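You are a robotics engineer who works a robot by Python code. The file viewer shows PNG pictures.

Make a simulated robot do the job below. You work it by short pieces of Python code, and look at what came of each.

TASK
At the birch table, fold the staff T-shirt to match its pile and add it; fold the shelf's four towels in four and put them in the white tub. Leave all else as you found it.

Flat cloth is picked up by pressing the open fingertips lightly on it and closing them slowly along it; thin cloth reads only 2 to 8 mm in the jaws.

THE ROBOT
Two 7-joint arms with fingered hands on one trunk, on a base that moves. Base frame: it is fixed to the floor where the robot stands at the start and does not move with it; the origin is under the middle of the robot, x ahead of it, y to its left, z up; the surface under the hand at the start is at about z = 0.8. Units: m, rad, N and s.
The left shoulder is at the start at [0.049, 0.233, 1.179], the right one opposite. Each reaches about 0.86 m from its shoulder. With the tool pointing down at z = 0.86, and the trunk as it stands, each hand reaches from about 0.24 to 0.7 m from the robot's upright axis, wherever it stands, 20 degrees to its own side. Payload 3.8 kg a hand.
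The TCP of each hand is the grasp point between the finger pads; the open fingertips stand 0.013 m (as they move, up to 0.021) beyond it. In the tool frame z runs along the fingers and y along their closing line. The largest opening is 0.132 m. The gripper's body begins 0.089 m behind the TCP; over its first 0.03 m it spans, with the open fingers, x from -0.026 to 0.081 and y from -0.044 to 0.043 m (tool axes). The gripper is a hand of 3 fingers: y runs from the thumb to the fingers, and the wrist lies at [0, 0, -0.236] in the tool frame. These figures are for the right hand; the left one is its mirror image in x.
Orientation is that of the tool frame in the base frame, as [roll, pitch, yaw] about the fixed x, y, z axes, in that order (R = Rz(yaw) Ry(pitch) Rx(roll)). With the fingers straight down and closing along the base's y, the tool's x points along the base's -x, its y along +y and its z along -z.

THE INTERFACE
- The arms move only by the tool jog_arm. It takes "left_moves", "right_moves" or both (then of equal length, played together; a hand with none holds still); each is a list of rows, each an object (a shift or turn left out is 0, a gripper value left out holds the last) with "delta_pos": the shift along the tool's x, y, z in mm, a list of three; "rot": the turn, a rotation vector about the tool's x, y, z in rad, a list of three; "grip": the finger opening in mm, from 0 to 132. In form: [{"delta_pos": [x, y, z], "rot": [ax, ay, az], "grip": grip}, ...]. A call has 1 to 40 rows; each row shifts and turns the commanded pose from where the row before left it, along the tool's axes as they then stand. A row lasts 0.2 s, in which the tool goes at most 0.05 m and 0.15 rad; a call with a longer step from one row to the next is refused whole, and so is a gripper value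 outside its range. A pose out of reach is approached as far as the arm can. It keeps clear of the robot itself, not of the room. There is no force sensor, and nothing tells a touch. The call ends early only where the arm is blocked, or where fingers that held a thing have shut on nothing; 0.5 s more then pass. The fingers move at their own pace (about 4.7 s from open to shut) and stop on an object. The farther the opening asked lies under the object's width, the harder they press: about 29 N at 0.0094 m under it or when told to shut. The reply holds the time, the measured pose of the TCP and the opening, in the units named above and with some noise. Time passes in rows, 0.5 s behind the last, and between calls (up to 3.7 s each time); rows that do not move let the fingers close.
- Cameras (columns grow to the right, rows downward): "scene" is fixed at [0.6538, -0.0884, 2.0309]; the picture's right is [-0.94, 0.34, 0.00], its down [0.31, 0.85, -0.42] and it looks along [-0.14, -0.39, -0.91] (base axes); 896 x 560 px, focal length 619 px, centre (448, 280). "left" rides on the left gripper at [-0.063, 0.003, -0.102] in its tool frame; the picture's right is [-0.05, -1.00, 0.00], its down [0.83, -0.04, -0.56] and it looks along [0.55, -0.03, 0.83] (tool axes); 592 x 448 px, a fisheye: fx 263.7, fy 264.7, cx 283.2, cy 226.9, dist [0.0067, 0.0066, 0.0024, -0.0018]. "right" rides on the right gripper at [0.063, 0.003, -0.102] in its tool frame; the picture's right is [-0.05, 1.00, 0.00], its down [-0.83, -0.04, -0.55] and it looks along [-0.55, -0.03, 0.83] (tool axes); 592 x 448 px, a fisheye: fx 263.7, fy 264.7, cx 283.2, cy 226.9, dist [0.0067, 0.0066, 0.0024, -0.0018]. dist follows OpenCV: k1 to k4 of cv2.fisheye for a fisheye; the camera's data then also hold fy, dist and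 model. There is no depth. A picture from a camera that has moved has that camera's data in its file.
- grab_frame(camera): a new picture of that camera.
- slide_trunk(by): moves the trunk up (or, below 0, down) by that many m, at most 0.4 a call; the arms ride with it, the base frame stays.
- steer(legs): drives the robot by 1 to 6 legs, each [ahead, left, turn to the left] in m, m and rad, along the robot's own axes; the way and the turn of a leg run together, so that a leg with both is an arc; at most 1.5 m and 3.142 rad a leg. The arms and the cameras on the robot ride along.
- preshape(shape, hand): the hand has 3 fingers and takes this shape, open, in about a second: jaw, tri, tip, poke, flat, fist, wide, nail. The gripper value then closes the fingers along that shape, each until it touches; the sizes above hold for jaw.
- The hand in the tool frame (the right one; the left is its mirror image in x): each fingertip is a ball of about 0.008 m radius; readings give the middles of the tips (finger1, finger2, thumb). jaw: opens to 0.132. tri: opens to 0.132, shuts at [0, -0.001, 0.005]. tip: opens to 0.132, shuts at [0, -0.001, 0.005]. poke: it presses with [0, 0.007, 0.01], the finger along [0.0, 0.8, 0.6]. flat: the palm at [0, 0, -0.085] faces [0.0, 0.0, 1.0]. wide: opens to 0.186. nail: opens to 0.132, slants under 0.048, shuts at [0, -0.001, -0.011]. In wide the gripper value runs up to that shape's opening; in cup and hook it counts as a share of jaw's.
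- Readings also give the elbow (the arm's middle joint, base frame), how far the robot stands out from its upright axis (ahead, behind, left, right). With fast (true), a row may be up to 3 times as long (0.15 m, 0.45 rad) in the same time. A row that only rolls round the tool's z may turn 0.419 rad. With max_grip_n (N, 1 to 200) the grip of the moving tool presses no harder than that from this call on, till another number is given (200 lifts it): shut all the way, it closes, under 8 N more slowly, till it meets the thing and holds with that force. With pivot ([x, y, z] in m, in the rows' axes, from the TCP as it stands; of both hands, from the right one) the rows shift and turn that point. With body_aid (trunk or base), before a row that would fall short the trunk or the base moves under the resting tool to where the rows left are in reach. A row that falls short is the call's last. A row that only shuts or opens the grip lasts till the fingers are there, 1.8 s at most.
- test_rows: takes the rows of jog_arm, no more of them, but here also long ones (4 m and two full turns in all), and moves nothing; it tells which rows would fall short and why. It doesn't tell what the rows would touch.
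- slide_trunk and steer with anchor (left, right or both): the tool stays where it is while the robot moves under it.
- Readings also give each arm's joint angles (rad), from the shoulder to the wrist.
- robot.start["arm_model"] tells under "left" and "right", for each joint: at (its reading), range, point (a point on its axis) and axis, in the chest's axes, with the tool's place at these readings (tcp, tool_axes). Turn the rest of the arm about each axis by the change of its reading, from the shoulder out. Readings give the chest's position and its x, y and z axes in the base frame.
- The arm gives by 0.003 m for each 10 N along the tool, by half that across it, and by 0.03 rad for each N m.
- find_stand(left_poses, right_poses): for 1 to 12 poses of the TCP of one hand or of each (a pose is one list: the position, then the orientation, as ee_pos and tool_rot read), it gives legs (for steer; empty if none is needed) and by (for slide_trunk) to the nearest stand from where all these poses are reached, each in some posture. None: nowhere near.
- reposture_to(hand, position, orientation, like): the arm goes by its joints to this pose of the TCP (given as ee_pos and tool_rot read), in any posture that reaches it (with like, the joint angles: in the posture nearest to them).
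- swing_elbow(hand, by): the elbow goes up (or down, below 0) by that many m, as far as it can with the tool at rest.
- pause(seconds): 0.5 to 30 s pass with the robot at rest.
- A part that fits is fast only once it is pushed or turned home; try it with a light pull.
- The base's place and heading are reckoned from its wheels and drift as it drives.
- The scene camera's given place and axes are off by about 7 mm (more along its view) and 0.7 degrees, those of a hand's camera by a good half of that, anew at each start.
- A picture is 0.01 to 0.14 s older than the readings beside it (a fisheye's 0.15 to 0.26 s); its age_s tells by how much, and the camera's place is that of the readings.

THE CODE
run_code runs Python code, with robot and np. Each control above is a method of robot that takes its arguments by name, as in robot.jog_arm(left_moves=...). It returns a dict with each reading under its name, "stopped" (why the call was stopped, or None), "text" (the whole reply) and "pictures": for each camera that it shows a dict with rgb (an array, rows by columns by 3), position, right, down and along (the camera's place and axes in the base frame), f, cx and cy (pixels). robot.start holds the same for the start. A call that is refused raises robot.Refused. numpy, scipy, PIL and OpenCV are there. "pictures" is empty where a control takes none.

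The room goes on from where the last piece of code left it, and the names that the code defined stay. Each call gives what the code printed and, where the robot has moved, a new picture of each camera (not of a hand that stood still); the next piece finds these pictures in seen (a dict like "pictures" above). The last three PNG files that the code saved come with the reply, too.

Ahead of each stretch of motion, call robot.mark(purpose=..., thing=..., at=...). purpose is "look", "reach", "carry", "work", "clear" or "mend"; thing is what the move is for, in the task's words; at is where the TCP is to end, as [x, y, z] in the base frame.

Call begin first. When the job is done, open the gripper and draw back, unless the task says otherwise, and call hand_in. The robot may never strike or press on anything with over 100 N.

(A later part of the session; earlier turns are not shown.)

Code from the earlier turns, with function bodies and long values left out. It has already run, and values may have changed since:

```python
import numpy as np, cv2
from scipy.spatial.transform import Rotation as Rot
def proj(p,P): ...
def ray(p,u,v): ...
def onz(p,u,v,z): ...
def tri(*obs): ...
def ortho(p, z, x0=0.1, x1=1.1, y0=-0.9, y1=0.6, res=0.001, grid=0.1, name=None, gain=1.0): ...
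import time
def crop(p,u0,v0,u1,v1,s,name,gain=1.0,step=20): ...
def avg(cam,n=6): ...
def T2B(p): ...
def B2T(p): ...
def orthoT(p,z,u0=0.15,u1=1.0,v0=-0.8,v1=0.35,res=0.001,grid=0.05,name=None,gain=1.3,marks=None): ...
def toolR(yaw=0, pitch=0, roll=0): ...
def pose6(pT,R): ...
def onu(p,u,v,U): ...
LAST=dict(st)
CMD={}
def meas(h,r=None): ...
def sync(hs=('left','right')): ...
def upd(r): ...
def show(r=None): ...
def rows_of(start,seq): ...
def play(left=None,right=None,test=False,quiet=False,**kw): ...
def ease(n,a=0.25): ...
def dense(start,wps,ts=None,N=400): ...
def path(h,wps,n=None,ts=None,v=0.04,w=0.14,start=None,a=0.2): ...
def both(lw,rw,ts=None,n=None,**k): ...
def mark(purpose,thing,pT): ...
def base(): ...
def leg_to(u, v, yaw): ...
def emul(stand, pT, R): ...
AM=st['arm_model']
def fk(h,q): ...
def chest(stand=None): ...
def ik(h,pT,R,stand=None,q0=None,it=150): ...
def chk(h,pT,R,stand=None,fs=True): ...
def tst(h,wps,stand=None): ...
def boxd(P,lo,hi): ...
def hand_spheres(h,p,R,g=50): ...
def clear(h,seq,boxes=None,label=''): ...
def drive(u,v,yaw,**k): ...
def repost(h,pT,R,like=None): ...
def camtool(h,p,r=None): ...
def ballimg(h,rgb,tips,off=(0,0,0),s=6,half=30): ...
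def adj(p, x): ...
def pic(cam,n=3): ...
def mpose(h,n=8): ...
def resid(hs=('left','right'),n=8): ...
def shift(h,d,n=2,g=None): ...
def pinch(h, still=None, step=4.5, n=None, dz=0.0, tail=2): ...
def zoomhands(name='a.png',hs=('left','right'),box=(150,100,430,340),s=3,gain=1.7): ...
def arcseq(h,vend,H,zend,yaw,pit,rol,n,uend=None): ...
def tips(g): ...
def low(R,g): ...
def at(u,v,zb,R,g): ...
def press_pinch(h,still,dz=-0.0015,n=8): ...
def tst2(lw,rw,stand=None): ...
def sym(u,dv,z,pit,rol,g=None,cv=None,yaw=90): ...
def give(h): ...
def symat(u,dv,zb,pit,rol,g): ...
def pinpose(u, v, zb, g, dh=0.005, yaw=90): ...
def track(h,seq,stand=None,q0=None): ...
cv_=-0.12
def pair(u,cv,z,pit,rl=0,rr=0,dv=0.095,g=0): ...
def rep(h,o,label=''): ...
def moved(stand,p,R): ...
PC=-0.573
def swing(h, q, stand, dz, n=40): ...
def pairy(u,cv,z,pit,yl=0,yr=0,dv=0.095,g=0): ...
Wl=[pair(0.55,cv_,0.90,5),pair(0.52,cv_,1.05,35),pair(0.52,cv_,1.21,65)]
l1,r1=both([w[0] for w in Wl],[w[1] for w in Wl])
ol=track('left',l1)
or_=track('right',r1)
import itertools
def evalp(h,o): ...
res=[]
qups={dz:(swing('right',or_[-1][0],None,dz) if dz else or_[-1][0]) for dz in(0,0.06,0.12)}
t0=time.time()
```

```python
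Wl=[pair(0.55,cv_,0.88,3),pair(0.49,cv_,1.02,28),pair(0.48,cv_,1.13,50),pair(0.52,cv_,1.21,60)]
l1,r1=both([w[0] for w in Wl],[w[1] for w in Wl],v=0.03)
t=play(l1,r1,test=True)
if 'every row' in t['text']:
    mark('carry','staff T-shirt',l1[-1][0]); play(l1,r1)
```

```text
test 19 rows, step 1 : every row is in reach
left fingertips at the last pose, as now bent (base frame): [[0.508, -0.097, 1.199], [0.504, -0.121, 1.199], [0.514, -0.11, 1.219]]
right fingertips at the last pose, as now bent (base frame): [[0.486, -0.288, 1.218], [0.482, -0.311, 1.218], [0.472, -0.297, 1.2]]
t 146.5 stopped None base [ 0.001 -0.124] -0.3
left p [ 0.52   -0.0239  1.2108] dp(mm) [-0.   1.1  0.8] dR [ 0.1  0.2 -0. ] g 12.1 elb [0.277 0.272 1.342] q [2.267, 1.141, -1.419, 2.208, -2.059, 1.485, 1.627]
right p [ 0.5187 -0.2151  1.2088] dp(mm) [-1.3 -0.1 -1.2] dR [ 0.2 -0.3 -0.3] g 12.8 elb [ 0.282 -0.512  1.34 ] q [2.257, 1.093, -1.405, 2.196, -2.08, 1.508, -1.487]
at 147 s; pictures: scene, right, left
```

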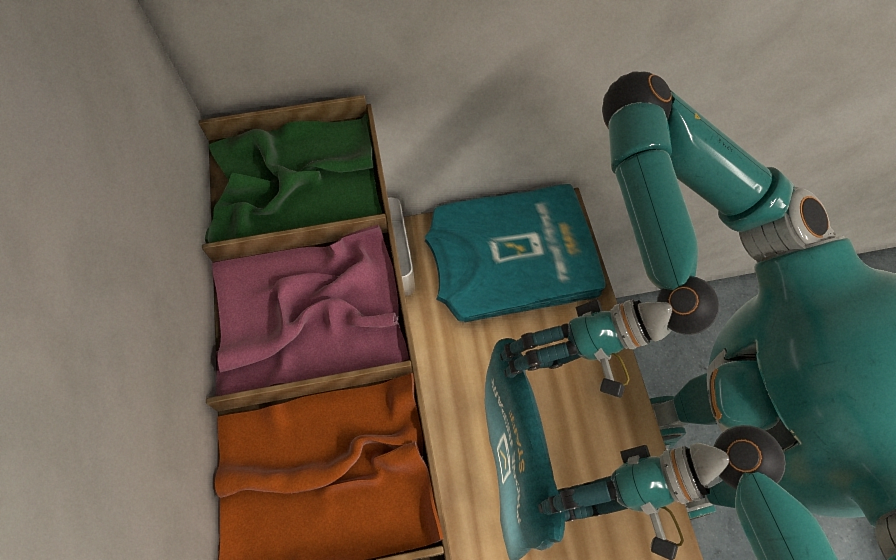

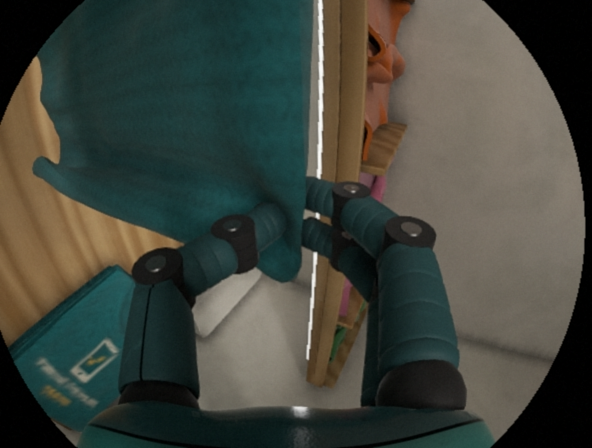

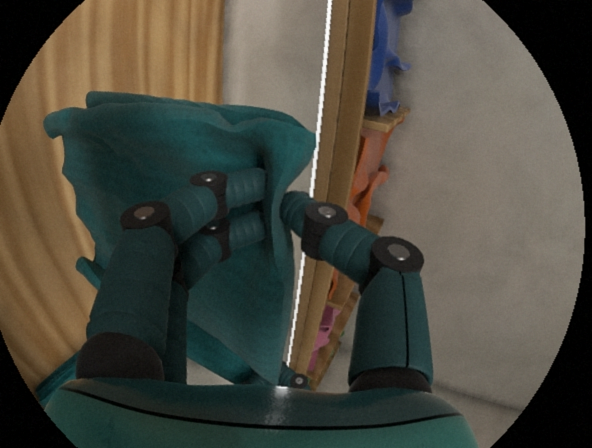

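```python
B={k:pic(k,4) for k in('left','right','scene')}
crop(B['left'],10,60,330,400,3,'a.png',1.8)
crop(B['right'],10,0,330,300,3,'b.png',1.8)
crop(B['scene'],450,320,600,560,5,'c.png',1.6)
X,e=tri((B['left'],78,263),(B['right'],35,163)); print(B2T(X),e)
def onv(p,u,v,V):
    d=B2T(ray(p,u,v)); o=B2T(p['position']); t=(V-o[1])/d[1]; return o+t*d
```

```text
[ 0.47428309 -0.18769483  0.9096    ] [0.0025 0.0025]
at 148 s; pictures: a.png, b.png, c.png
```

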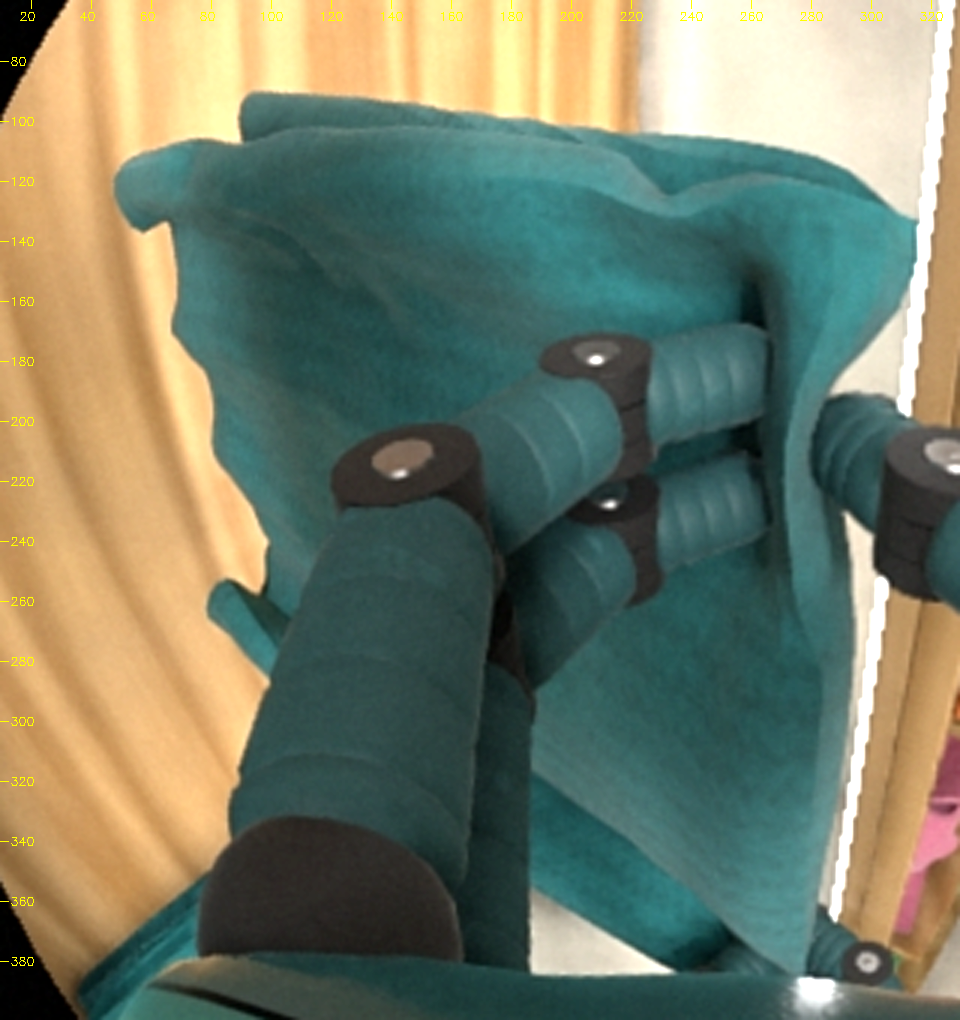

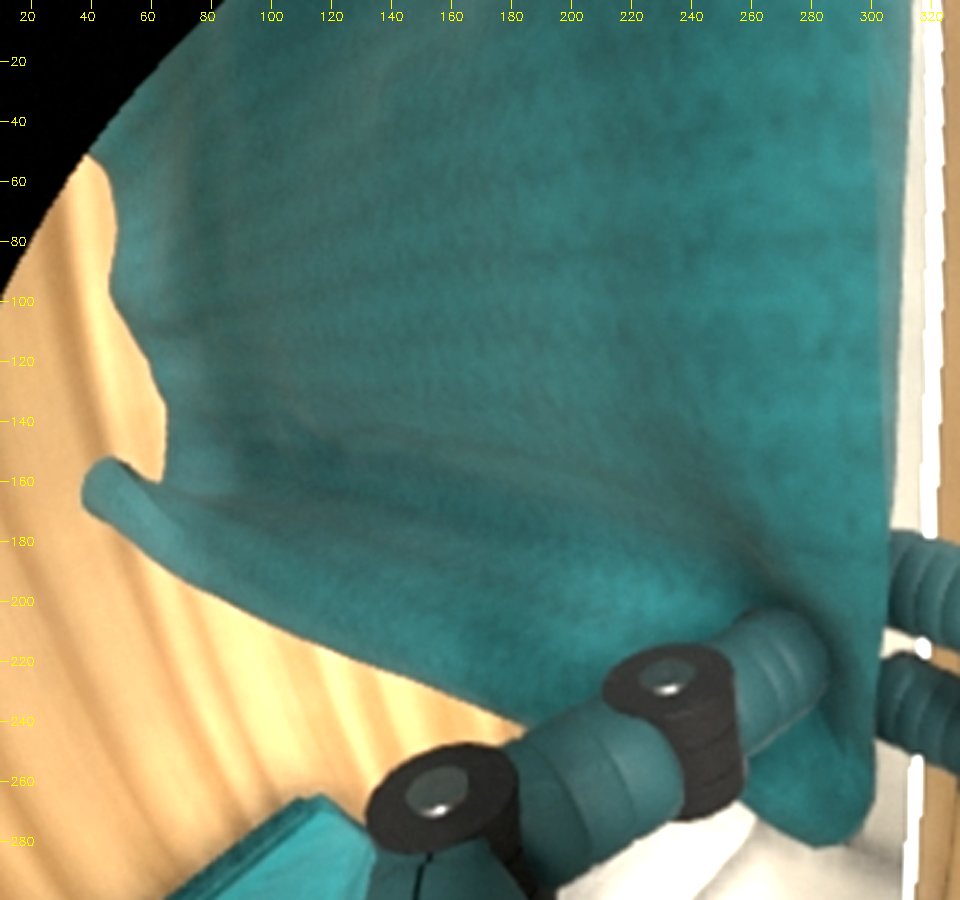

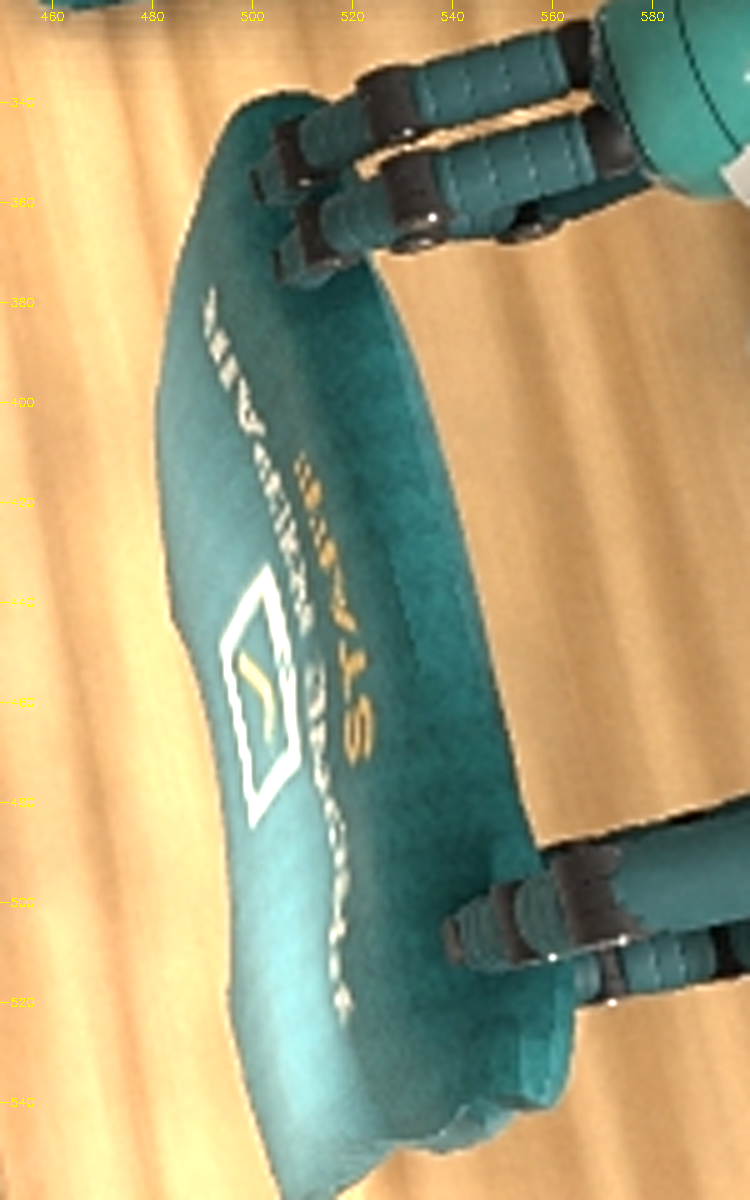

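```python
mark('carry','staff T-shirt',[0.56,PC+0.095,1.19])
r=drive(-0.12,-0.07,-19)
pl,pr=CMD['left'][0],CMD['right'][0]; print(np.linalg.norm(pl-pr))
W2=[pairy(0.53,-0.44,1.205,66,-17,-17),pairy(0.56,PC-0.003,1.19,70,-15,-15)]
l,r_=both([w[0] for w in W2],[w[1] for w in W2],v=0.025)
print([round(float(np.linalg.norm(a[0]-b[0])),3) for a,b in zip(l,r_)])
W3=[pairy(0.545,PC-0.003,1.125,69,-15,-15),pairy(0.46,PC,1.05,62,-15,-15),pairy(0.36,PC+0.002,0.955,52,-14,-14),pairy(0.29,PC+0.002,0.89,44,-12,-12),pairy(0.255,PC+0.002,0.858,40,-10,-10)]
for i,(h,s) in enumerate([('left',l),('right',r_)]):
    o=track(h,s); rep(h,o,'carry'); rep(h,track(h,path(h,[w[i] for w in W3],start=s[-1]),None,o[-1][0]),'lay')
t=play(l,r_,test=True)
```

```text
t 150.4 stopped None base [-0.123 -0.068] -20.1
left p [ 0.4055 -0.1515  1.2094] dp(mm) [0. 0. 0.] dR [0. 0. 0.] g 12.1 elb [0.275 0.209 1.341] q [2.265, 1.141, -1.421, 2.208, -2.063, 1.485, 1.63]
right p [ 0.3396 -0.3312  1.2077] dp(mm) [0. 0. 0.] dR [0. 0. 0.] g 12.8 elb [ 0.017 -0.53   1.34 ] q [2.255, 1.094, -1.403, 2.194, -2.073, 1.504, -1.494]
0.19141841604192633
[0.19, 0.188, 0.185, 0.182, 0.179, 0.177, 0.176, 0.174, 0.174, 0.173, 0.173, 0.174, 0.174, 0.175, 0.176, 0.178, 0.18, 0.182, 0.185, 0.188, 0.189, 0.19]
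   carry left maxerr 0.041 elb vmin -0.125 zmin 1.24 end elb [ 0.2  -0.12  1.24] wr vmin -0.388 margins [0.7  0.23 0.75 0.05 0.58 0.53 1.38]
   lay left maxerr 0.1427 elb vmin -0.172 zmin 1.13 end elb [ 0.13 -0.17  1.13] wr vmin -0.438 margins [0.81 0.02 0.02 0.02 0.72 0.86 1.74]
   carry right maxerr 0.0003 elb vmin -0.554 zmin 1.24 end elb [ 0.05 -0.55  1.24] wr vmin -0.613 margins [0.72 1.41 1.07 0.33 0.64 0.52 0.2 ]
   lay right maxerr 0.0003 elb vmin -0.632 zmin 1.21 end elb [-0.14 -0.63  1.21] wr vmin -0.639 margins [1.11 0.94 0.83 0.73 0.65 1.56 0.23]
test 22 rows, step 1 : left hand would fall short: row 19, 20, 21, 22 (row 19: the arm is stretched; short by 0.009 m and 0.0 rad; no clear posture reaches the last pose from here; it does with the base 0.071 m ahead and -0.071 to the left and the trunk moved by -0.15; with body_aid the robot looks for a place from which the rows are in reach)
left fingertips at the last pose, as now bent (base frame): [[0.477, -0.555, 1.181], [0.467, -0.577, 1.181], [0.478, -0.569, 1.201]]
right fingertips at the last pose, as now bent (base frame): [[0.454, -0.747, 1.201], [0.445, -0.768, 1.202], [0.438, -0.752, 1.185]]
at 151 s; pictures: scene, right, left
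```

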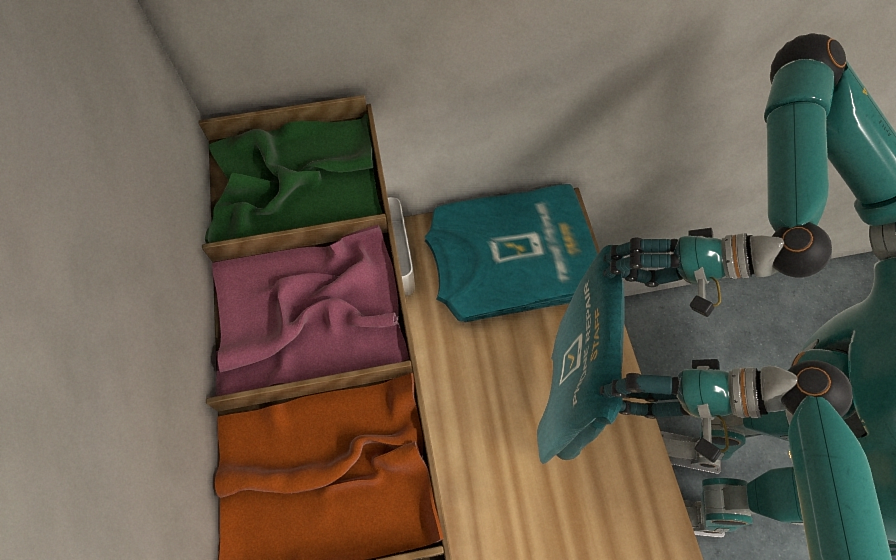

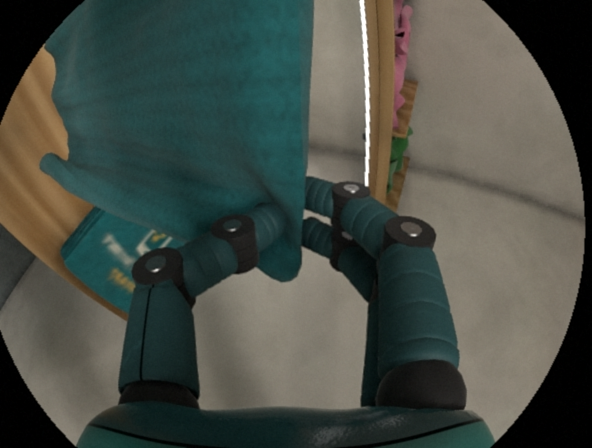

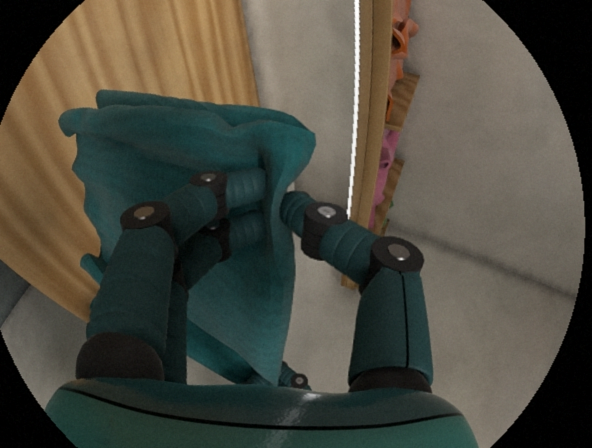

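```python
def pairpath(lw,rw,sl=None,sr=None,**k):
    sl=sl or CMD['left']; sr=sr or CMD['right']
    a=path('left',lw,start=sl,**k); b=path('right',rw,start=sr,**k)
    P=[sl[0]+sr[0]]+[np.array(x[0])+np.array(y[0]) for x,y in zip(lw,rw)]
    ts=np.cumsum([max(np.linalg.norm(P[i+1]-P[i]),0.02) for i in range(len(lw))])
    kk={x:y for x,y in k.items() if x!='n'}
    m=max(len(path('left',lw,start=sl,ts=ts,**k)),len(path('right',rw,start=sr,ts=ts,**k)))
    a=path('left',lw,start=sl,ts=ts,n=m,**kk); b=path('right',rw,start=sr,ts=ts,n=m,**kk)
    D=[np.linalg.norm(sl[0]-sr[0])]+[np.linalg.norm(np.array(x[0])-np.array(y[0])) for x,y in zip(lw,rw)]
    s=ease(m,k.get('a',0.2)); dd=np.interp(s,np.r_[0,ts]/ts[-1],D); A=[];Bq=[]
    for x,y,d in zip(a,b,dd):
        mid=(x[0]+y[0])/2; e=(x[0]-y[0]); e/=np.linalg.norm(e)
        A.append((mid+e*d/2,x[1],x[2])); Bq.append((mid-e*d/2,y[1],y[2]))
    return A,Bq
def layplan(yl,yr,ph,pe):
    return [pairy(0.52,-0.44,1.205,ph-6,yl*0.85,yr),pairy(0.555,PC-0.003,1.185,ph,yl,yr),pairy(0.543,PC-0.003,1.125,ph-2,yl,yr),pairy(0.46,PC,1.05,(2*ph+pe)/3,yl*0.9,yr),pairy(0.36,PC+0.002,0.955,(ph+2*pe)/3,yl*0.8,yr),pairy(0.29,PC+0.002,0.89,pe+3,yl*0.7,yr*0.85),pairy(0.255,PC+0.002,0.858,pe,yl*0.6,yr*0.8)]
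res=[]; b0=base()
for stand in [tuple(b0.round(3)),(-0.10,-0.10,-22),(-0.10,-0.12,-26),(-0.12,-0.13,-28),(-0.09,-0.08,-25)]:
  for yl,yr,ph,pe in itertools.product([-25,-38],[-15,-25],[70,82],[32,42]):
    W=layplan(yl,yr,ph,pe); out=[]
    for i,h in enumerate(('left','right')):
        s=(*moved(stand,CMD[h][0],CMD[h][1]),0)
        o=track(h,path(h,[w[i] for w in W],start=s,v=0.08,w=0.3),stand); e,ev,mg=evalp(h,o)
        out+=[e,ev,mg.min(),max(np.linalg.norm(x[2][5]-x[2][1]) for x in o)]
    if max(out[0],out[4])<0.001: res.append((round(out[5],3),'mgL',round(out[2],2),'mgR',round(out[6],2),'dL',round(out[3],3),'dR',round(out[7],3),stand,yl,yr,ph,pe))
for x in sorted(res,reverse=True): print(*x)
```

```text
-0.624 mgL 0.11 mgR 0.18 dL 0.589 dR 0.567 (np.float64(-0.123), np.float64(-0.068), np.float64(-20.065)) -38 -15 82 32
-0.624 mgL 0.1 mgR 0.18 dL 0.61 dR 0.567 (np.float64(-0.123), np.float64(-0.068), np.float64(-20.065)) -25 -15 82 32
-0.627 mgL 0.11 mgR 0.03 dL 0.589 dR 0.56 (np.float64(-0.123), np.float64(-0.068), np.float64(-20.065)) -38 -25 82 32
-0.627 mgL 0.1 mgR 0.03 dL 0.61 dR 0.56 (np.float64(-0.123), np.float64(-0.068), np.float64(-20.065)) -25 -25 82 32
-0.63 mgL 0.19 mgR 0.38 dL 0.607 dR 0.579 (np.float64(-0.123), np.float64(-0.068), np.float64(-20.065)) -38 -25 70 32
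-0.63 mgL 0.19 mgR 0.24 dL 0.607 dR 0.585 (np.float64(-0.123), np.float64(-0.068), np.float64(-20.065)) -38 -15 70 32
-0.631 mgL 0.11 mgR 0.18 dL 0.589 dR 0.567 (np.float64(-0.123), np.float64(-0.068), np.float64(-20.065)) -38 -15 82 42
-0.631 mgL 0.11 mgR 0.03 dL 0.589 dR 0.56 (np.float64(-0.123), np.float64(-0.068), np.float64(-20.065)) -38 -25 82 42
-0.631 mgL 0.1 mgR 0.18 dL 0.61 dR 0.567 (np.float64(-0.123), np.float64(-0.068), np.float64(-20.065)) -25 -15 82 42
-0.631 mgL 0.1 mgR 0.03 dL 0.61 dR 0.56 (np.float64(-0.123), np.float64(-0.068), np.float64(-20.065)) -25 -25 82 42
-0.632 mgL 0.19 mgR 0.38 dL 0.607 dR 0.579 (np.float64(-0.123), np.float64(-0.068), np.float64(-20.065)) -38 -25 70 42
-0.633 mgL 0.19 mgR 0.24 dL 0.607 dR 0.585 (np.float64(-0.123), np.float64(-0.068), np.float64(-20.065)) -38 -15 70 42
-0.633 mgL 0.16 mgR 0.16 dL 0.569 dR 0.548 (-0.09, -0.08, -25) -25 -15 82 32
-0.633 mgL 0.06 mgR 0.16 dL 0.554 dR 0.548 (-0.09, -0.08, -25) -38 -15 82 32
-0.636 mgL 0.16 mgR 0.04 dL 0.569 dR 0.542 (-0.09, -0.08, -25) -25 -25 82 32
-0.636 mgL 0.06 mgR 0.04 dL 0.554 dR 0.542 (-0.09, -0.08, -25) -38 -25 82 32
-0.64 mgL 0.32 mgR 0.39 dL 0.558 dR 0.567 (-0.09, -0.08, -25) -38 -15 70 32
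-0.64 mgL 0.32 mgR 0.39 dL 0.558 dR 0.562 (-0.09, -0.08, -25) -38 -25 70 32
-0.64 mgL 0.26 mgR 0.39 dL 0.579 dR 0.567 (-0.09, -0.08, -25) -25 -15 70 32
-0.64 mgL 0.26 mgR 0.39 dL 0.579 dR 0.562 (-0.09, -0.08, -25) -25 -25 70 32
-0.64 mgL 0.16 mgR 0.16 dL 0.564 dR 0.548 (-0.09, -0.08, -25) -25 -15 82 42
-0.64 mgL 0.06 mgR 0.16 dL 0.543 dR 0.548 (-0.09, -0.08, -25) -38 -15 82 42
-0.641 mgL 0.16 mgR 0.04 dL 0.564 dR 0.542 (-0.09, -0.08, -25) -25 -25 82 42
-0.641 mgL 0.06 mgR 0.04 dL 0.543 dR 0.542 (-0.09, -0.08, -25) -38 -25 82 42
-0.642 mgL 0.3 mgR 0.39 dL 0.558 dR 0.567 (-0.09, -0.08, -25) -38 -15 70 42
-0.642 mgL 0.3 mgR 0.37 dL 0.558 dR 0.562 (-0.09, -0.08, -25) -38 -25 70 42
-0.642 mgL 0.22 mgR 0.39 dL 0.579 dR 0.567 (-0.09, -0.08, -25) -25 -15 70 42
-0.642 mgL 0.22 mgR 0.37 dL 0.579 dR 0.562 (-0.09, -0.08, -25) -25 -25 70 42
-0.657 mgL 0.15 mgR 0.09 dL 0.565 dR 0.535 (-0.1, -0.1, -22) -25 -15 82 32
-0.657 mgL 0.05 mgR 0.09 dL 0.545 dR 0.535 (-0.1, -0.1, -22) -38 -15 82 32
-0.659 mgL 0.15 mgR 0.02 dL 0.565 dR 0.53 (-0.1, -0.1, -22) -25 -25 82 32
-0.659 mgL 0.05 mgR 0.02 dL 0.545 dR 0.53 (-0.1, -0.1, -22) -38 -25 82 32
-0.661 mgL 0.34 mgR 0.39 dL 0.563 dR 0.55 (-0.1, -0.1, -22) -38 -25 70 32
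-0.661 mgL 0.28 mgR 0.39 dL 0.582 dR 0.55 (-0.1, -0.1, -22) -25 -25 70 32
-0.662 mgL 0.34 mgR 0.38 dL 0.563 dR 0.555 (-0.1, -0.1, -22) -38 -15 70 32
-0.662 mgL 0.28 mgR 0.38 dL 0.582 dR 0.555 (-0.1, -0.1, -22) -25 -15 70 32
-0.662 mgL 0.15 mgR 0.09 dL 0.565 dR 0.535 (-0.1, -0.1, -22) -25 -15 82 42
-0.662 mgL 0.15 mgR 0.02 dL 0.565 dR 0.53 (-0.1, -0.1, -22) -25 -25 82 42
-0.662 mgL 0.05 mgR 0.09 dL 0.544 dR 0.535 (-0.1, -0.1, -22) -38 -15 82 42
-0.662 mgL 0.05 mgR 0.02 dL 0.544 dR 0.53 (-0.1, -0.1, -22) -38 -25 82 42
-0.664 mgL 0.31 mgR 0.38 dL 0.563 dR 0.555 (-0.1, -0.1, -22) -38 -15 70 42
-0.664 mgL 0.31 mgR 0.29 dL 0.563 dR 0.55 (-0.1, -0.1, -22) -38 -25 70 42
-0.664 mgL 0.24 mgR 0.38 dL 0.582 dR 0.555 (-0.1, -0.1, -22) -25 -15 70 42
-0.664 mgL 0.24 mgR 0.29 dL 0.582 dR 0.55 (-0.1, -0.1, -22) -25 -25 70 42
-0.673 mgL 0.11 mgR 0.07 dL 0.535 dR 0.544 (-0.1, -0.12, -26) -25 -15 82 32
-0.673 mgL 0.02 mgR 0.07 dL 0.515 dR 0.544 (-0.1, -0.12, -26) -38 -15 82 32
-0.676 mgL 0.11 mgR 0.02 dL 0.535 dR 0.54 (-0.1, -0.12, -26) -25 -25 82 32
-0.676 mgL 0.02 mgR 0.02 dL 0.515 dR 0.54 (-0.1, -0.12, -26) -38 -25 82 32
-0.677 mgL 0.09 mgR 0.15 dL 0.529 dR 0.565 (-0.12, -0.13, -28) -25 -15 82 32
-0.677 mgL 0.02 mgR 0.15 dL 0.511 dR 0.565 (-0.12, -0.13, -28) -38 -15 82 32
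-0.678 mgL 0.38 mgR 0.41 dL 0.552 dR 0.559 (-0.1, -0.12, -26) -25 -25 70 32
-0.678 mgL 0.37 mgR 0.41 dL 0.533 dR 0.559 (-0.1, -0.12, -26) -38 -25 70 32
-0.679 mgL 0.38 mgR 0.4 dL 0.552 dR 0.563 (-0.1, -0.12, -26) -25 -15 70 32
-0.679 mgL 0.37 mgR 0.4 dL 0.533 dR 0.563 (-0.1, -0.12, -26) -38 -15 70 32
-0.679 mgL 0.09 mgR 0.07 dL 0.529 dR 0.563 (-0.12, -0.13, -28) -25 -25 82 32
-0.679 mgL 0.02 mgR 0.07 dL 0.511 dR 0.563 (-0.12, -0.13, -28) -38 -25 82 32
-0.68 mgL 0.11 mgR 0.07 dL 0.535 dR 0.544 (-0.1, -0.12, -26) -25 -15 82 42
-0.68 mgL 0.11 mgR 0.02 dL 0.535 dR 0.54 (-0.1, -0.12, -26) -25 -25 82 42
-0.68 mgL 0.02 mgR 0.07 dL 0.515 dR 0.544 (-0.1, -0.12, -26) -38 -15 82 42
-0.68 mgL 0.02 mgR 0.02 dL 0.515 dR 0.54 (-0.1, -0.12, -26) -38 -25 82 42
-0.681 mgL 0.38 mgR 0.3 dL 0.552 dR 0.559 (-0.1, -0.12, -26) -25 -25 70 42
-0.681 mgL 0.37 mgR 0.3 dL 0.533 dR 0.559 (-0.1, -0.12, -26) -38 -25 70 42
-0.682 mgL 0.38 mgR 0.4 dL 0.552 dR 0.563 (-0.1, -0.12, -26) -25 -15 70 42
-0.682 mgL 0.37 mgR 0.4 dL 0.533 dR 0.563 (-0.1, -0.12, -26) -38 -15 70 42
-0.683 mgL 0.37 mgR 0.4 dL 0.546 dR 0.582 (-0.12, -0.13, -28) -25 -25 70 32
-0.683 mgL 0.36 mgR 0.4 dL 0.529 dR 0.582 (-0.12, -0.13, -28) -38 -25 70 32
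-0.684 mgL 0.37 mgR 0.4 dL 0.546 dR 0.584 (-0.12, -0.13, -28) -25 -15 70 32
-0.684 mgL 0.36 mgR 0.4 dL 0.529 dR 0.584 (-0.12, -0.13, -28) -38 -15 70 32
-0.685 mgL 0.09 mgR 0.07 dL 0.529 dR 0.563 (-0.12, -0.13, -28) -25 -25 82 42
-0.685 mgL 0.02 mgR 0.07 dL 0.511 dR 0.563 (-0.12, -0.13, -28) -38 -25 82 42
-0.687 mgL 0.37 mgR 0.35 dL 0.546 dR 0.582 (-0.12, -0.13, -28) -25 -25 70 42
-0.687 mgL 0.36 mgR 0.35 dL 0.529 dR 0.582 (-0.12, -0.13, -28) -38 -25 70 42
-0.687 mgL 0.09 mgR 0.14 dL 0.529 dR 0.565 (-0.12, -0.13, -28) -25 -15 82 42
-0.687 mgL 0.02 mgR 0.14 dL 0.511 dR 0.565 (-0.12, -0.13, -28) -38 -15 82 42
-0.689 mgL 0.37 mgR 0.4 dL 0.546 dR 0.584 (-0.12, -0.13, -28) -25 -15 70 42
-0.689 mgL 0.36 mgR 0.4 dL 0.529 dR 0.584 (-0.12, -0.13, -28) -38 -15 70 42
at 151 s; pictures: none, as the robot has not moved
```

```python
W=layplan(-32,-15,78,36)
l,r_=pairpath([w[0] for w in W[:2]],[w[1] for w in W[:2]],v=0.025)
t=play(l,r_,test=True); rep('left',track('left',l)); rep('right',track('right',r_)); clear('right',r_)
if 'every row' in t['text']:
    play(l,r_)
    B={k:pic(k,4) for k in('left','right','scene')}
    crop(B['scene'],380,120,640,360,4,'c.png',1.6)
```

```text
test 22 rows, step 1 : every row is in reach
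left fingertips at the last pose, as now bent (base frame): [[0.476, -0.557, 1.176], [0.46, -0.575, 1.176], [0.471, -0.568, 1.196]]
right fingertips at the last pose, as now bent (base frame): [[0.448, -0.745, 1.197], [0.438, -0.767, 1.198], [0.434, -0.752, 1.18]]
    left maxerr 0.0003 elb vmin -0.082 zmin 1.23 end elb [ 0.25 -0.08  1.23] wr vmin -0.359 margins [0.71 0.55 1.03 0.32 0.34 0.53 1.38]
    right maxerr 0.0002 elb vmin -0.569 zmin 1.24 end elb [ 0.04 -0.56  1.24] wr vmin -0.611 margins [0.72 1.41 0.96 0.33 0.51 0.52 0.77]
 right 22 rows; clearance {'shelf': (0.118, 21, 5)} zmin 1.142 vmin -0.687
t 158.5 stopped None base [-0.123 -0.068] -20.1
left p [ 0.5539 -0.4806  1.1852] dp(mm) [-1.1  0.4  0.2] dR [ 0.1 -0.1 -0.2] g 12.1 elb [ 0.246 -0.079  1.23 ] q [2.079, 0.157, -1.511, 0.674, -2.519, 0.738, 1.36]
right p [ 0.5548 -0.6701  1.1853] dp(mm) [-0.2  0.9  0.3] dR [ 0.2  0.  -0.1] g 12.6 elb [ 0.036 -0.564  1.239] q [1.869, 1.084, -1.59, 1.0, -2.145, 0.262, -2.238]
at 160 s; pictures: scene, right, left, c.png
```

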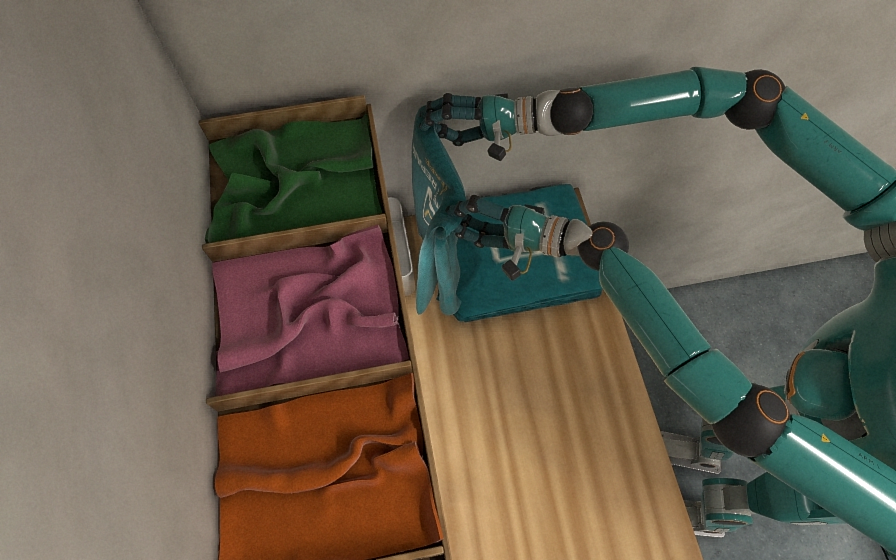

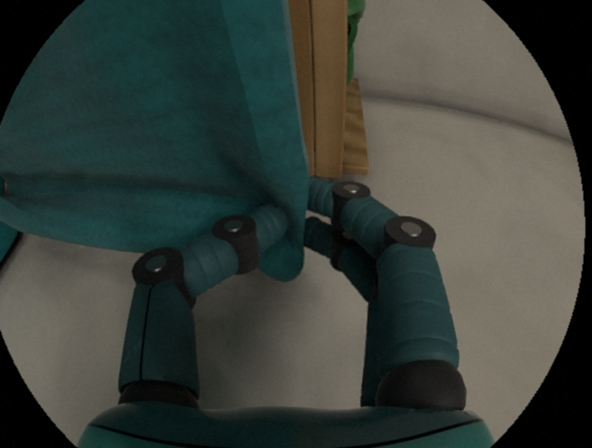

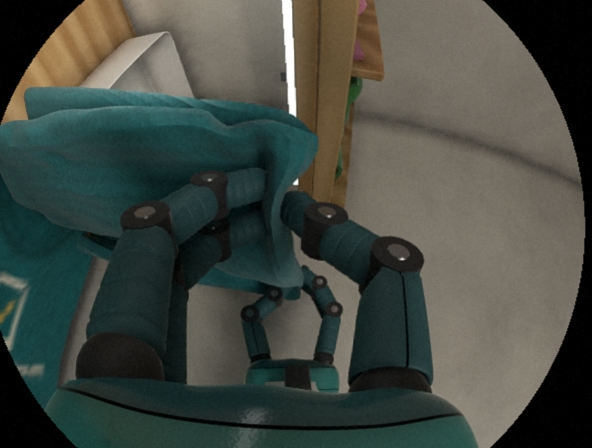

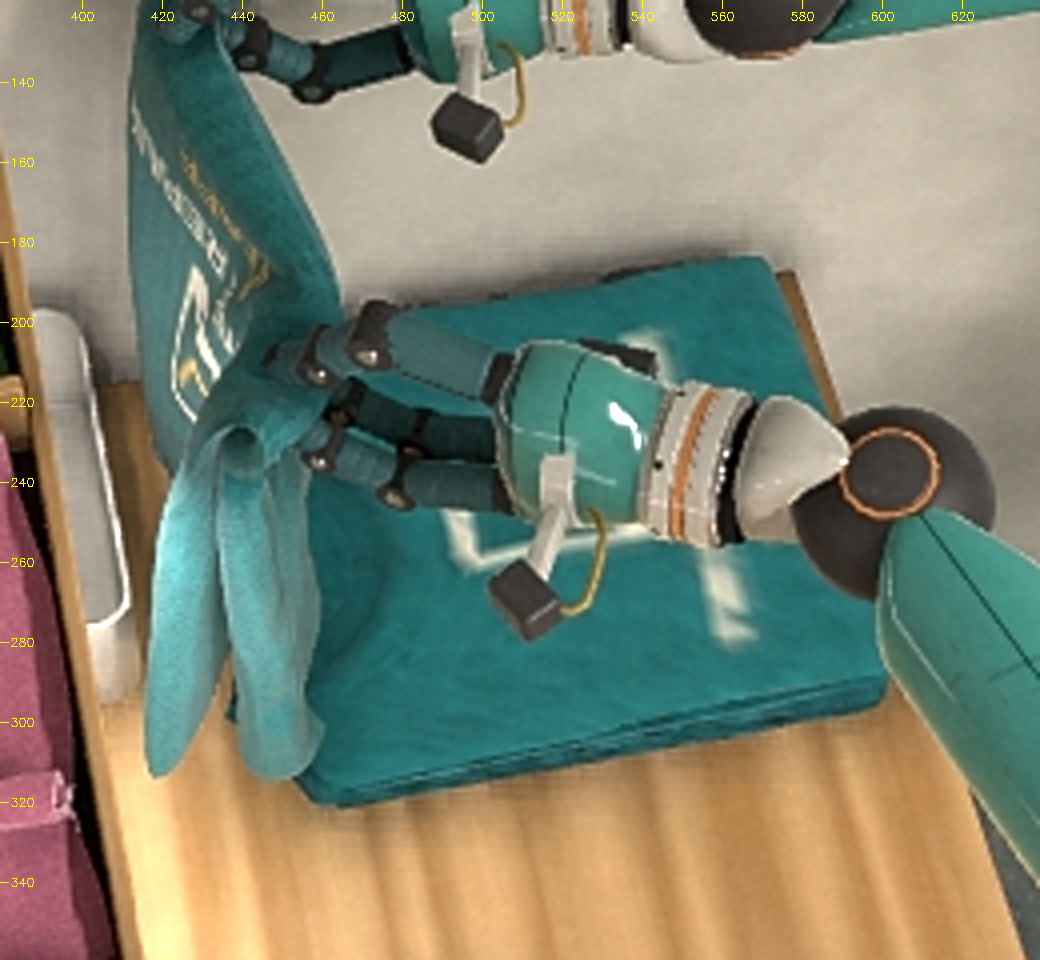

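```python
Sx=B['scene']
for z in(0.87,0.89,0.91): print(z,B2T(onz(Sx,419,313,z)).round(3),B2T(onz(Sx,448,314,z)).round(3))
X,e=tri((Sx,419,313),(B['left'],27,90)); print('front left corner',B2T(X).round(3),e)
for h in('left','right'):
    p,R=meas(h); s=-1 if h=='left' else 1
    print(h,proj(Sx,T2B(np.array(LAST[h+'_fingertips']+[[0,0,-0.236],[s*0.063,0.003,-0.103]])@R.T+p)).round(1).tolist())
for nm,(u,v) in {'top near-left':(600,289),'top far-left':(460,316),'top near-right':(573,184)}.items(): print(nm,B2T(onz(Sx,u,v,0.832)).round(3))
crop(Sx,400,70,640,190,5,'a.png',1.5,10)
```

```text
0.87 [ 0.633 -0.442  0.87 ] [ 0.576 -0.429  0.87 ]
0.89 [ 0.633 -0.434  0.89 ] [ 0.577 -0.421  0.89 ]
0.91 [ 0.634 -0.426  0.91 ] [ 0.579 -0.414  0.91 ]
front left corner [ 0.635 -0.437  0.898] [0.0059 0.0059]
left [[452.3, 218.3], [457.5, 205.8], [452.8, 204.5], [603.4, 241.7], [503.5, 257.8]]
right [[429.1, 116.0], [429.3, 104.2], [435.5, 117.3], [574.8, 104.3], [491.7, 140.0]]
top near-left [ 0.246 -0.441  0.832]
top far-left [ 0.549 -0.435  0.832]
top near-right [ 0.232 -0.706  0.832]
at 160 s; pictures: a.png
```

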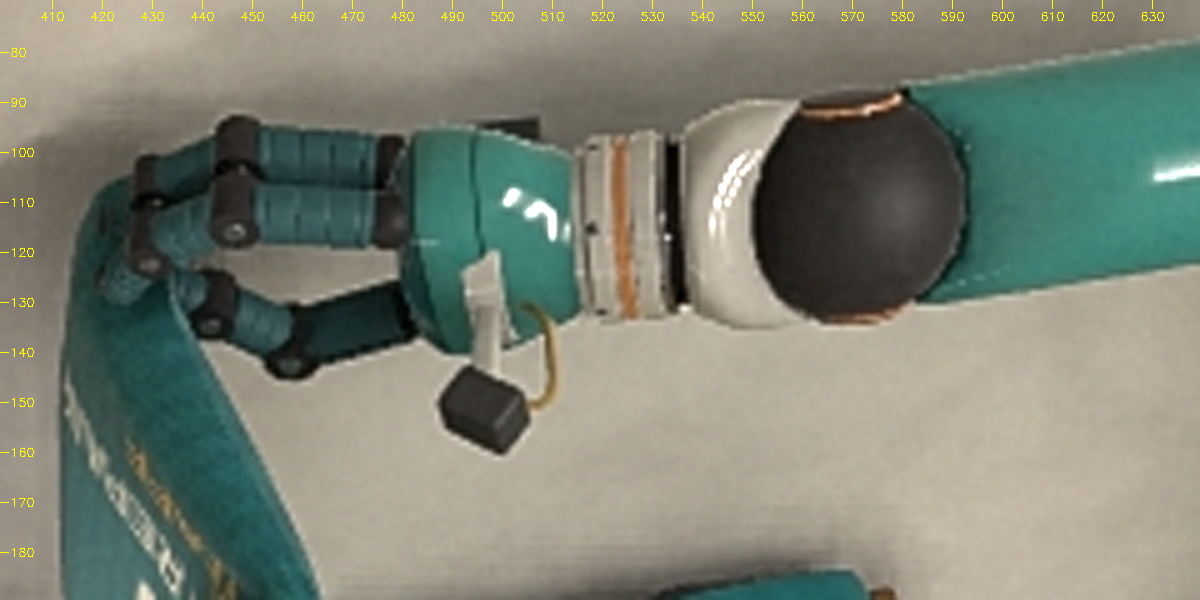

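```python
PC=-0.577
W=[pairy(0.53,PC,1.165,74,-28,-15),pairy(0.51,PC,1.12,70,-27,-15),pairy(0.44,PC,1.045,62,-26,-15),pairy(0.355,PC,0.955,50,-23,-15),pairy(0.29,PC,0.892,41,-20,-12),pairy(0.257,PC,0.862,37,-18,-11)]
l,r_=pairpath([w[0] for w in W],[w[1] for w in W],v=0.025)
t=play(l,r_,test=True); rep('left',track('left',l)); rep('right',track('right',r_)); clear('right',r_)
if 'every row' in t['text']:
    mark('carry','staff T-shirt',l[-1][0]); k=len(l)*2//3
    play(l[:k],r_[:k])
    if B2T(LAST['right_elbow'])[1]>-0.64 and not LAST['stopped']:
        play(l[k:],r_[k:])
    B={k:pic(k,4) for k in('scene',)}
    orthoT(B['scene'],0.845,0.15,0.68,-0.8,-0.3,res=0.0005,name='a.png',gain=1.5)
```

```text
test 22 rows, step 1 : every row is in reach
left fingertips at the last pose, as now bent (base frame): [[0.174, -0.504, 0.855], [0.163, -0.526, 0.855], [0.182, -0.522, 0.867]]
right fingertips at the last pose, as now bent (base frame): [[0.159, -0.698, 0.866], [0.152, -0.721, 0.867], [0.137, -0.703, 0.86]]
    left maxerr 0.0002 elb vmin -0.149 zmin 1.12 end elb [ 0.16 -0.15  1.12] wr vmin -0.438 margins [0.88 0.12 1.05 0.64 0.35 0.66 1.36]
    right maxerr 0.0003 elb vmin -0.629 zmin 1.22 end elb [-0.13 -0.63  1.22] wr vmin -0.645 margins [1.1  0.97 0.66 0.77 0.63 1.6  0.49]
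 right 22 rows; clearance {'shelf': (0.123, 0, 5)} zmin 0.861 vmin -0.703
t 163.7 stopped None base [-0.123 -0.068] -20.1
left p [ 0.3656 -0.4816  0.9664] dp(mm) [-0.4  0.4  0.2] dR [-0.1  0.1  0.3] g 11.6 elb [ 0.215 -0.116  1.17 ] q [1.95, -0.044, -1.517, 0.969, -2.34, 1.257, 1.59]
right p [ 0.3652 -0.6715  0.9658] dp(mm) [-0.8  0.5 -0.4] dR [-0.   0.2 -0. ] g 11.0 elb [-0.091 -0.623  1.226] q [1.676, 1.491, -1.721, 1.644, -2.147, 0.407, -2.176]
t 166.1 stopped None base [-0.123 -0.068] -20.1
left p [ 0.2562 -0.4816  0.8627] dp(mm) [-0.8  0.4  0.7] dR [-0.2  0.1 -0.2] g 11.5 elb [ 0.16  -0.148  1.118] q [1.836, -0.278, -1.492, 0.808, -2.231, 1.337, 1.646]
right p [ 0.2559 -0.6714  0.8628] dp(mm) [-1.1  0.6  0.8] dR [-0.   0.2  0.1] g 10.8 elb [-0.129 -0.629  1.222] q [1.6, 1.599, -1.873, 1.742, -1.864, 0.353, -2.527]
at 167 s; pictures: scene, right, left, a.png
```

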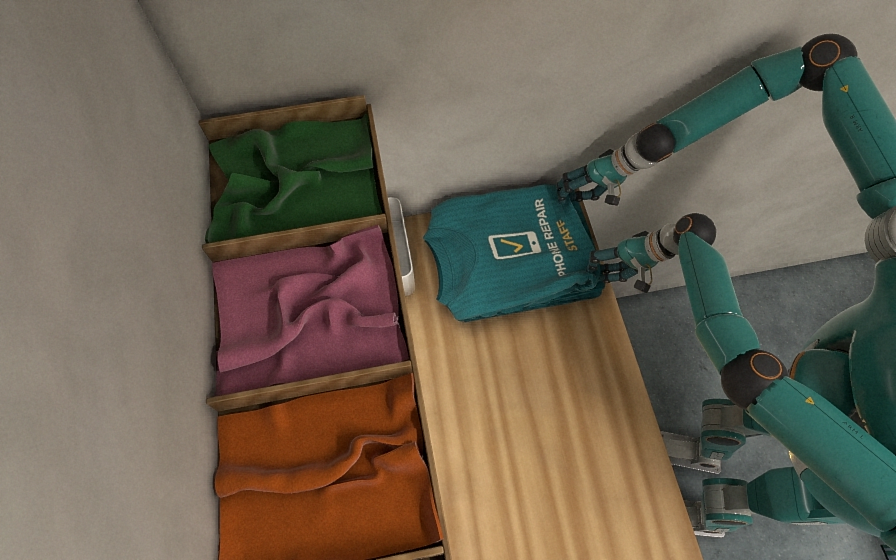

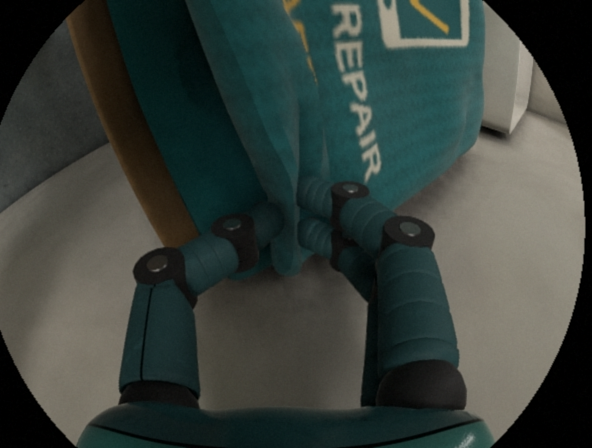

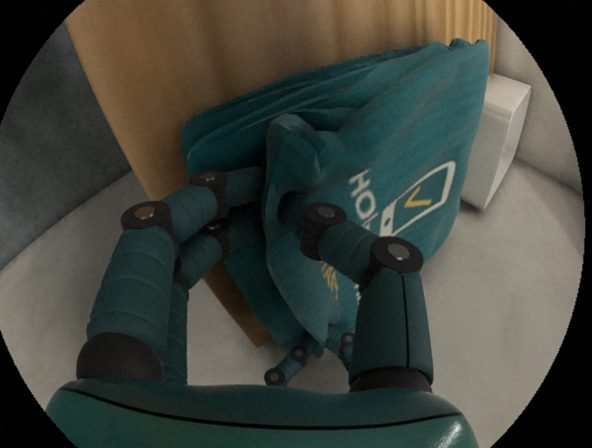

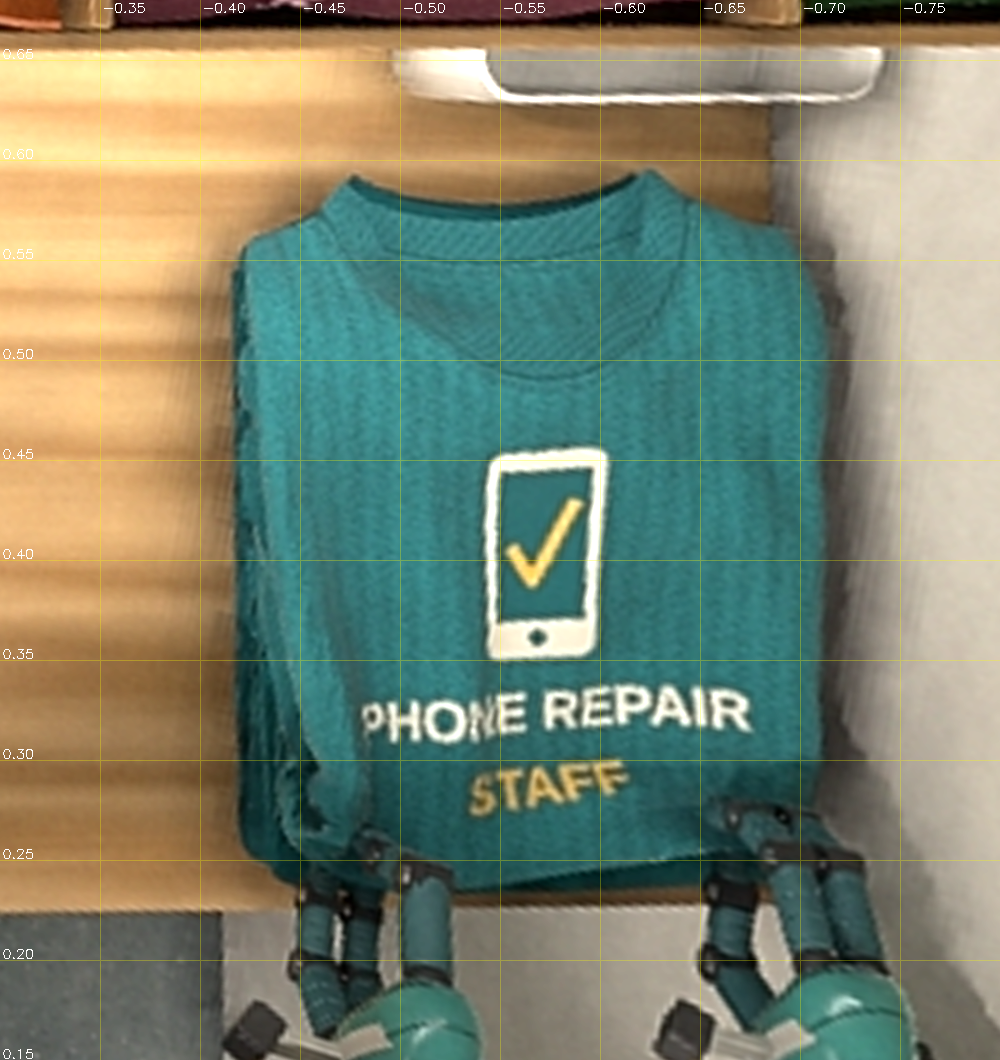

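```python
mark('clear','staff T-shirt',[0.2,-0.45,0.92])
a,b=pairy(0.247,PC+0.002,0.857,42,-10,-10,dv=0.098)
l=path('left',[a],n=3); r_=path('right',[b],n=3)
for g in(18,24,30,34):
    l.append((l[-1][0]+[-0.002,0,0.001],l[-1][1],g)); r_.append((r_[-1][0]+[-0.002,0,0.001],r_[-1][1],g))
a1,b1=pairy(0.205,PC+0.008,0.865,42,-12,-12,dv=0.098,g=36); a2,b2=pairy(0.215,PC+0.07,0.93,35,-15,-15,dv=0.1,g=45)
l2,r2=pairpath([a1,a2],[b1,b2],sl=l[-1],sr=r_[-1],v=0.018); l+=l2; r_+=r2
t=play(l,r_,test=True); rep('left',track('left',l)); o=track('right',r_); rep('right',o); clear('right',r_)
if 'every row' in t['text'] and min(x[2][3][1] for x in o)>-0.65:
    play(l,r_)
    B={k:pic(k,4) for k in('scene',)}
    orthoT(B['scene'],0.845,0.15,0.68,-0.8,-0.3,res=0.0005,name='a.png',gain=1.5)
```

```text
test 18 rows, step 1 : every row is in reach
left fingertips at the last pose, as now bent (base frame): [[0.144, -0.423, 0.922], [0.134, -0.445, 0.922], [0.153, -0.44, 0.935]]
right fingertips at the last pose, as now bent (base frame): [[0.128, -0.628, 0.934], [0.119, -0.65, 0.935], [0.106, -0.631, 0.926]]
    left maxerr 0.0025 elb vmin -0.163 zmin 1.11 end elb [ 0.22 -0.11  1.17] wr vmin -0.447 margins [1.03 0.02 1.   0.67 0.6  0.39 1.07]
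    right maxerr 0.0002 elb vmin -0.631 zmin 1.21 end elb [-0.18 -0.62  1.25] wr vmin -0.646 margins [1.35 0.77 0.7  0.4  0.51 1.34 0.55]
 right 18 rows; clearance {'shelf': (0.457, 17, 5)} zmin 0.851 vmin -0.704
t 170.7 stopped None base [-0.123 -0.068] -20.1
left p [ 0.2138 -0.4065  0.9313] dp(mm) [-1.2  0.5  1.3] dR [-0.2  0.2  0.1] g 44.4 elb [ 0.223 -0.109  1.161] q [1.899, -0.023, -1.391, 1.405, -2.155, 1.653, 1.911]
right p [ 0.2142 -0.6067  0.931 ] dp(mm) [-0.8  0.3  1. ] dR [-0.2 -0.2  0.1] g 44.2 elb [-0.187 -0.623  1.244] q [1.581, 1.792, -1.634, 2.124, -2.018, 0.677, -2.255]
at 171 s; pictures: scene, right, left, a.png
```

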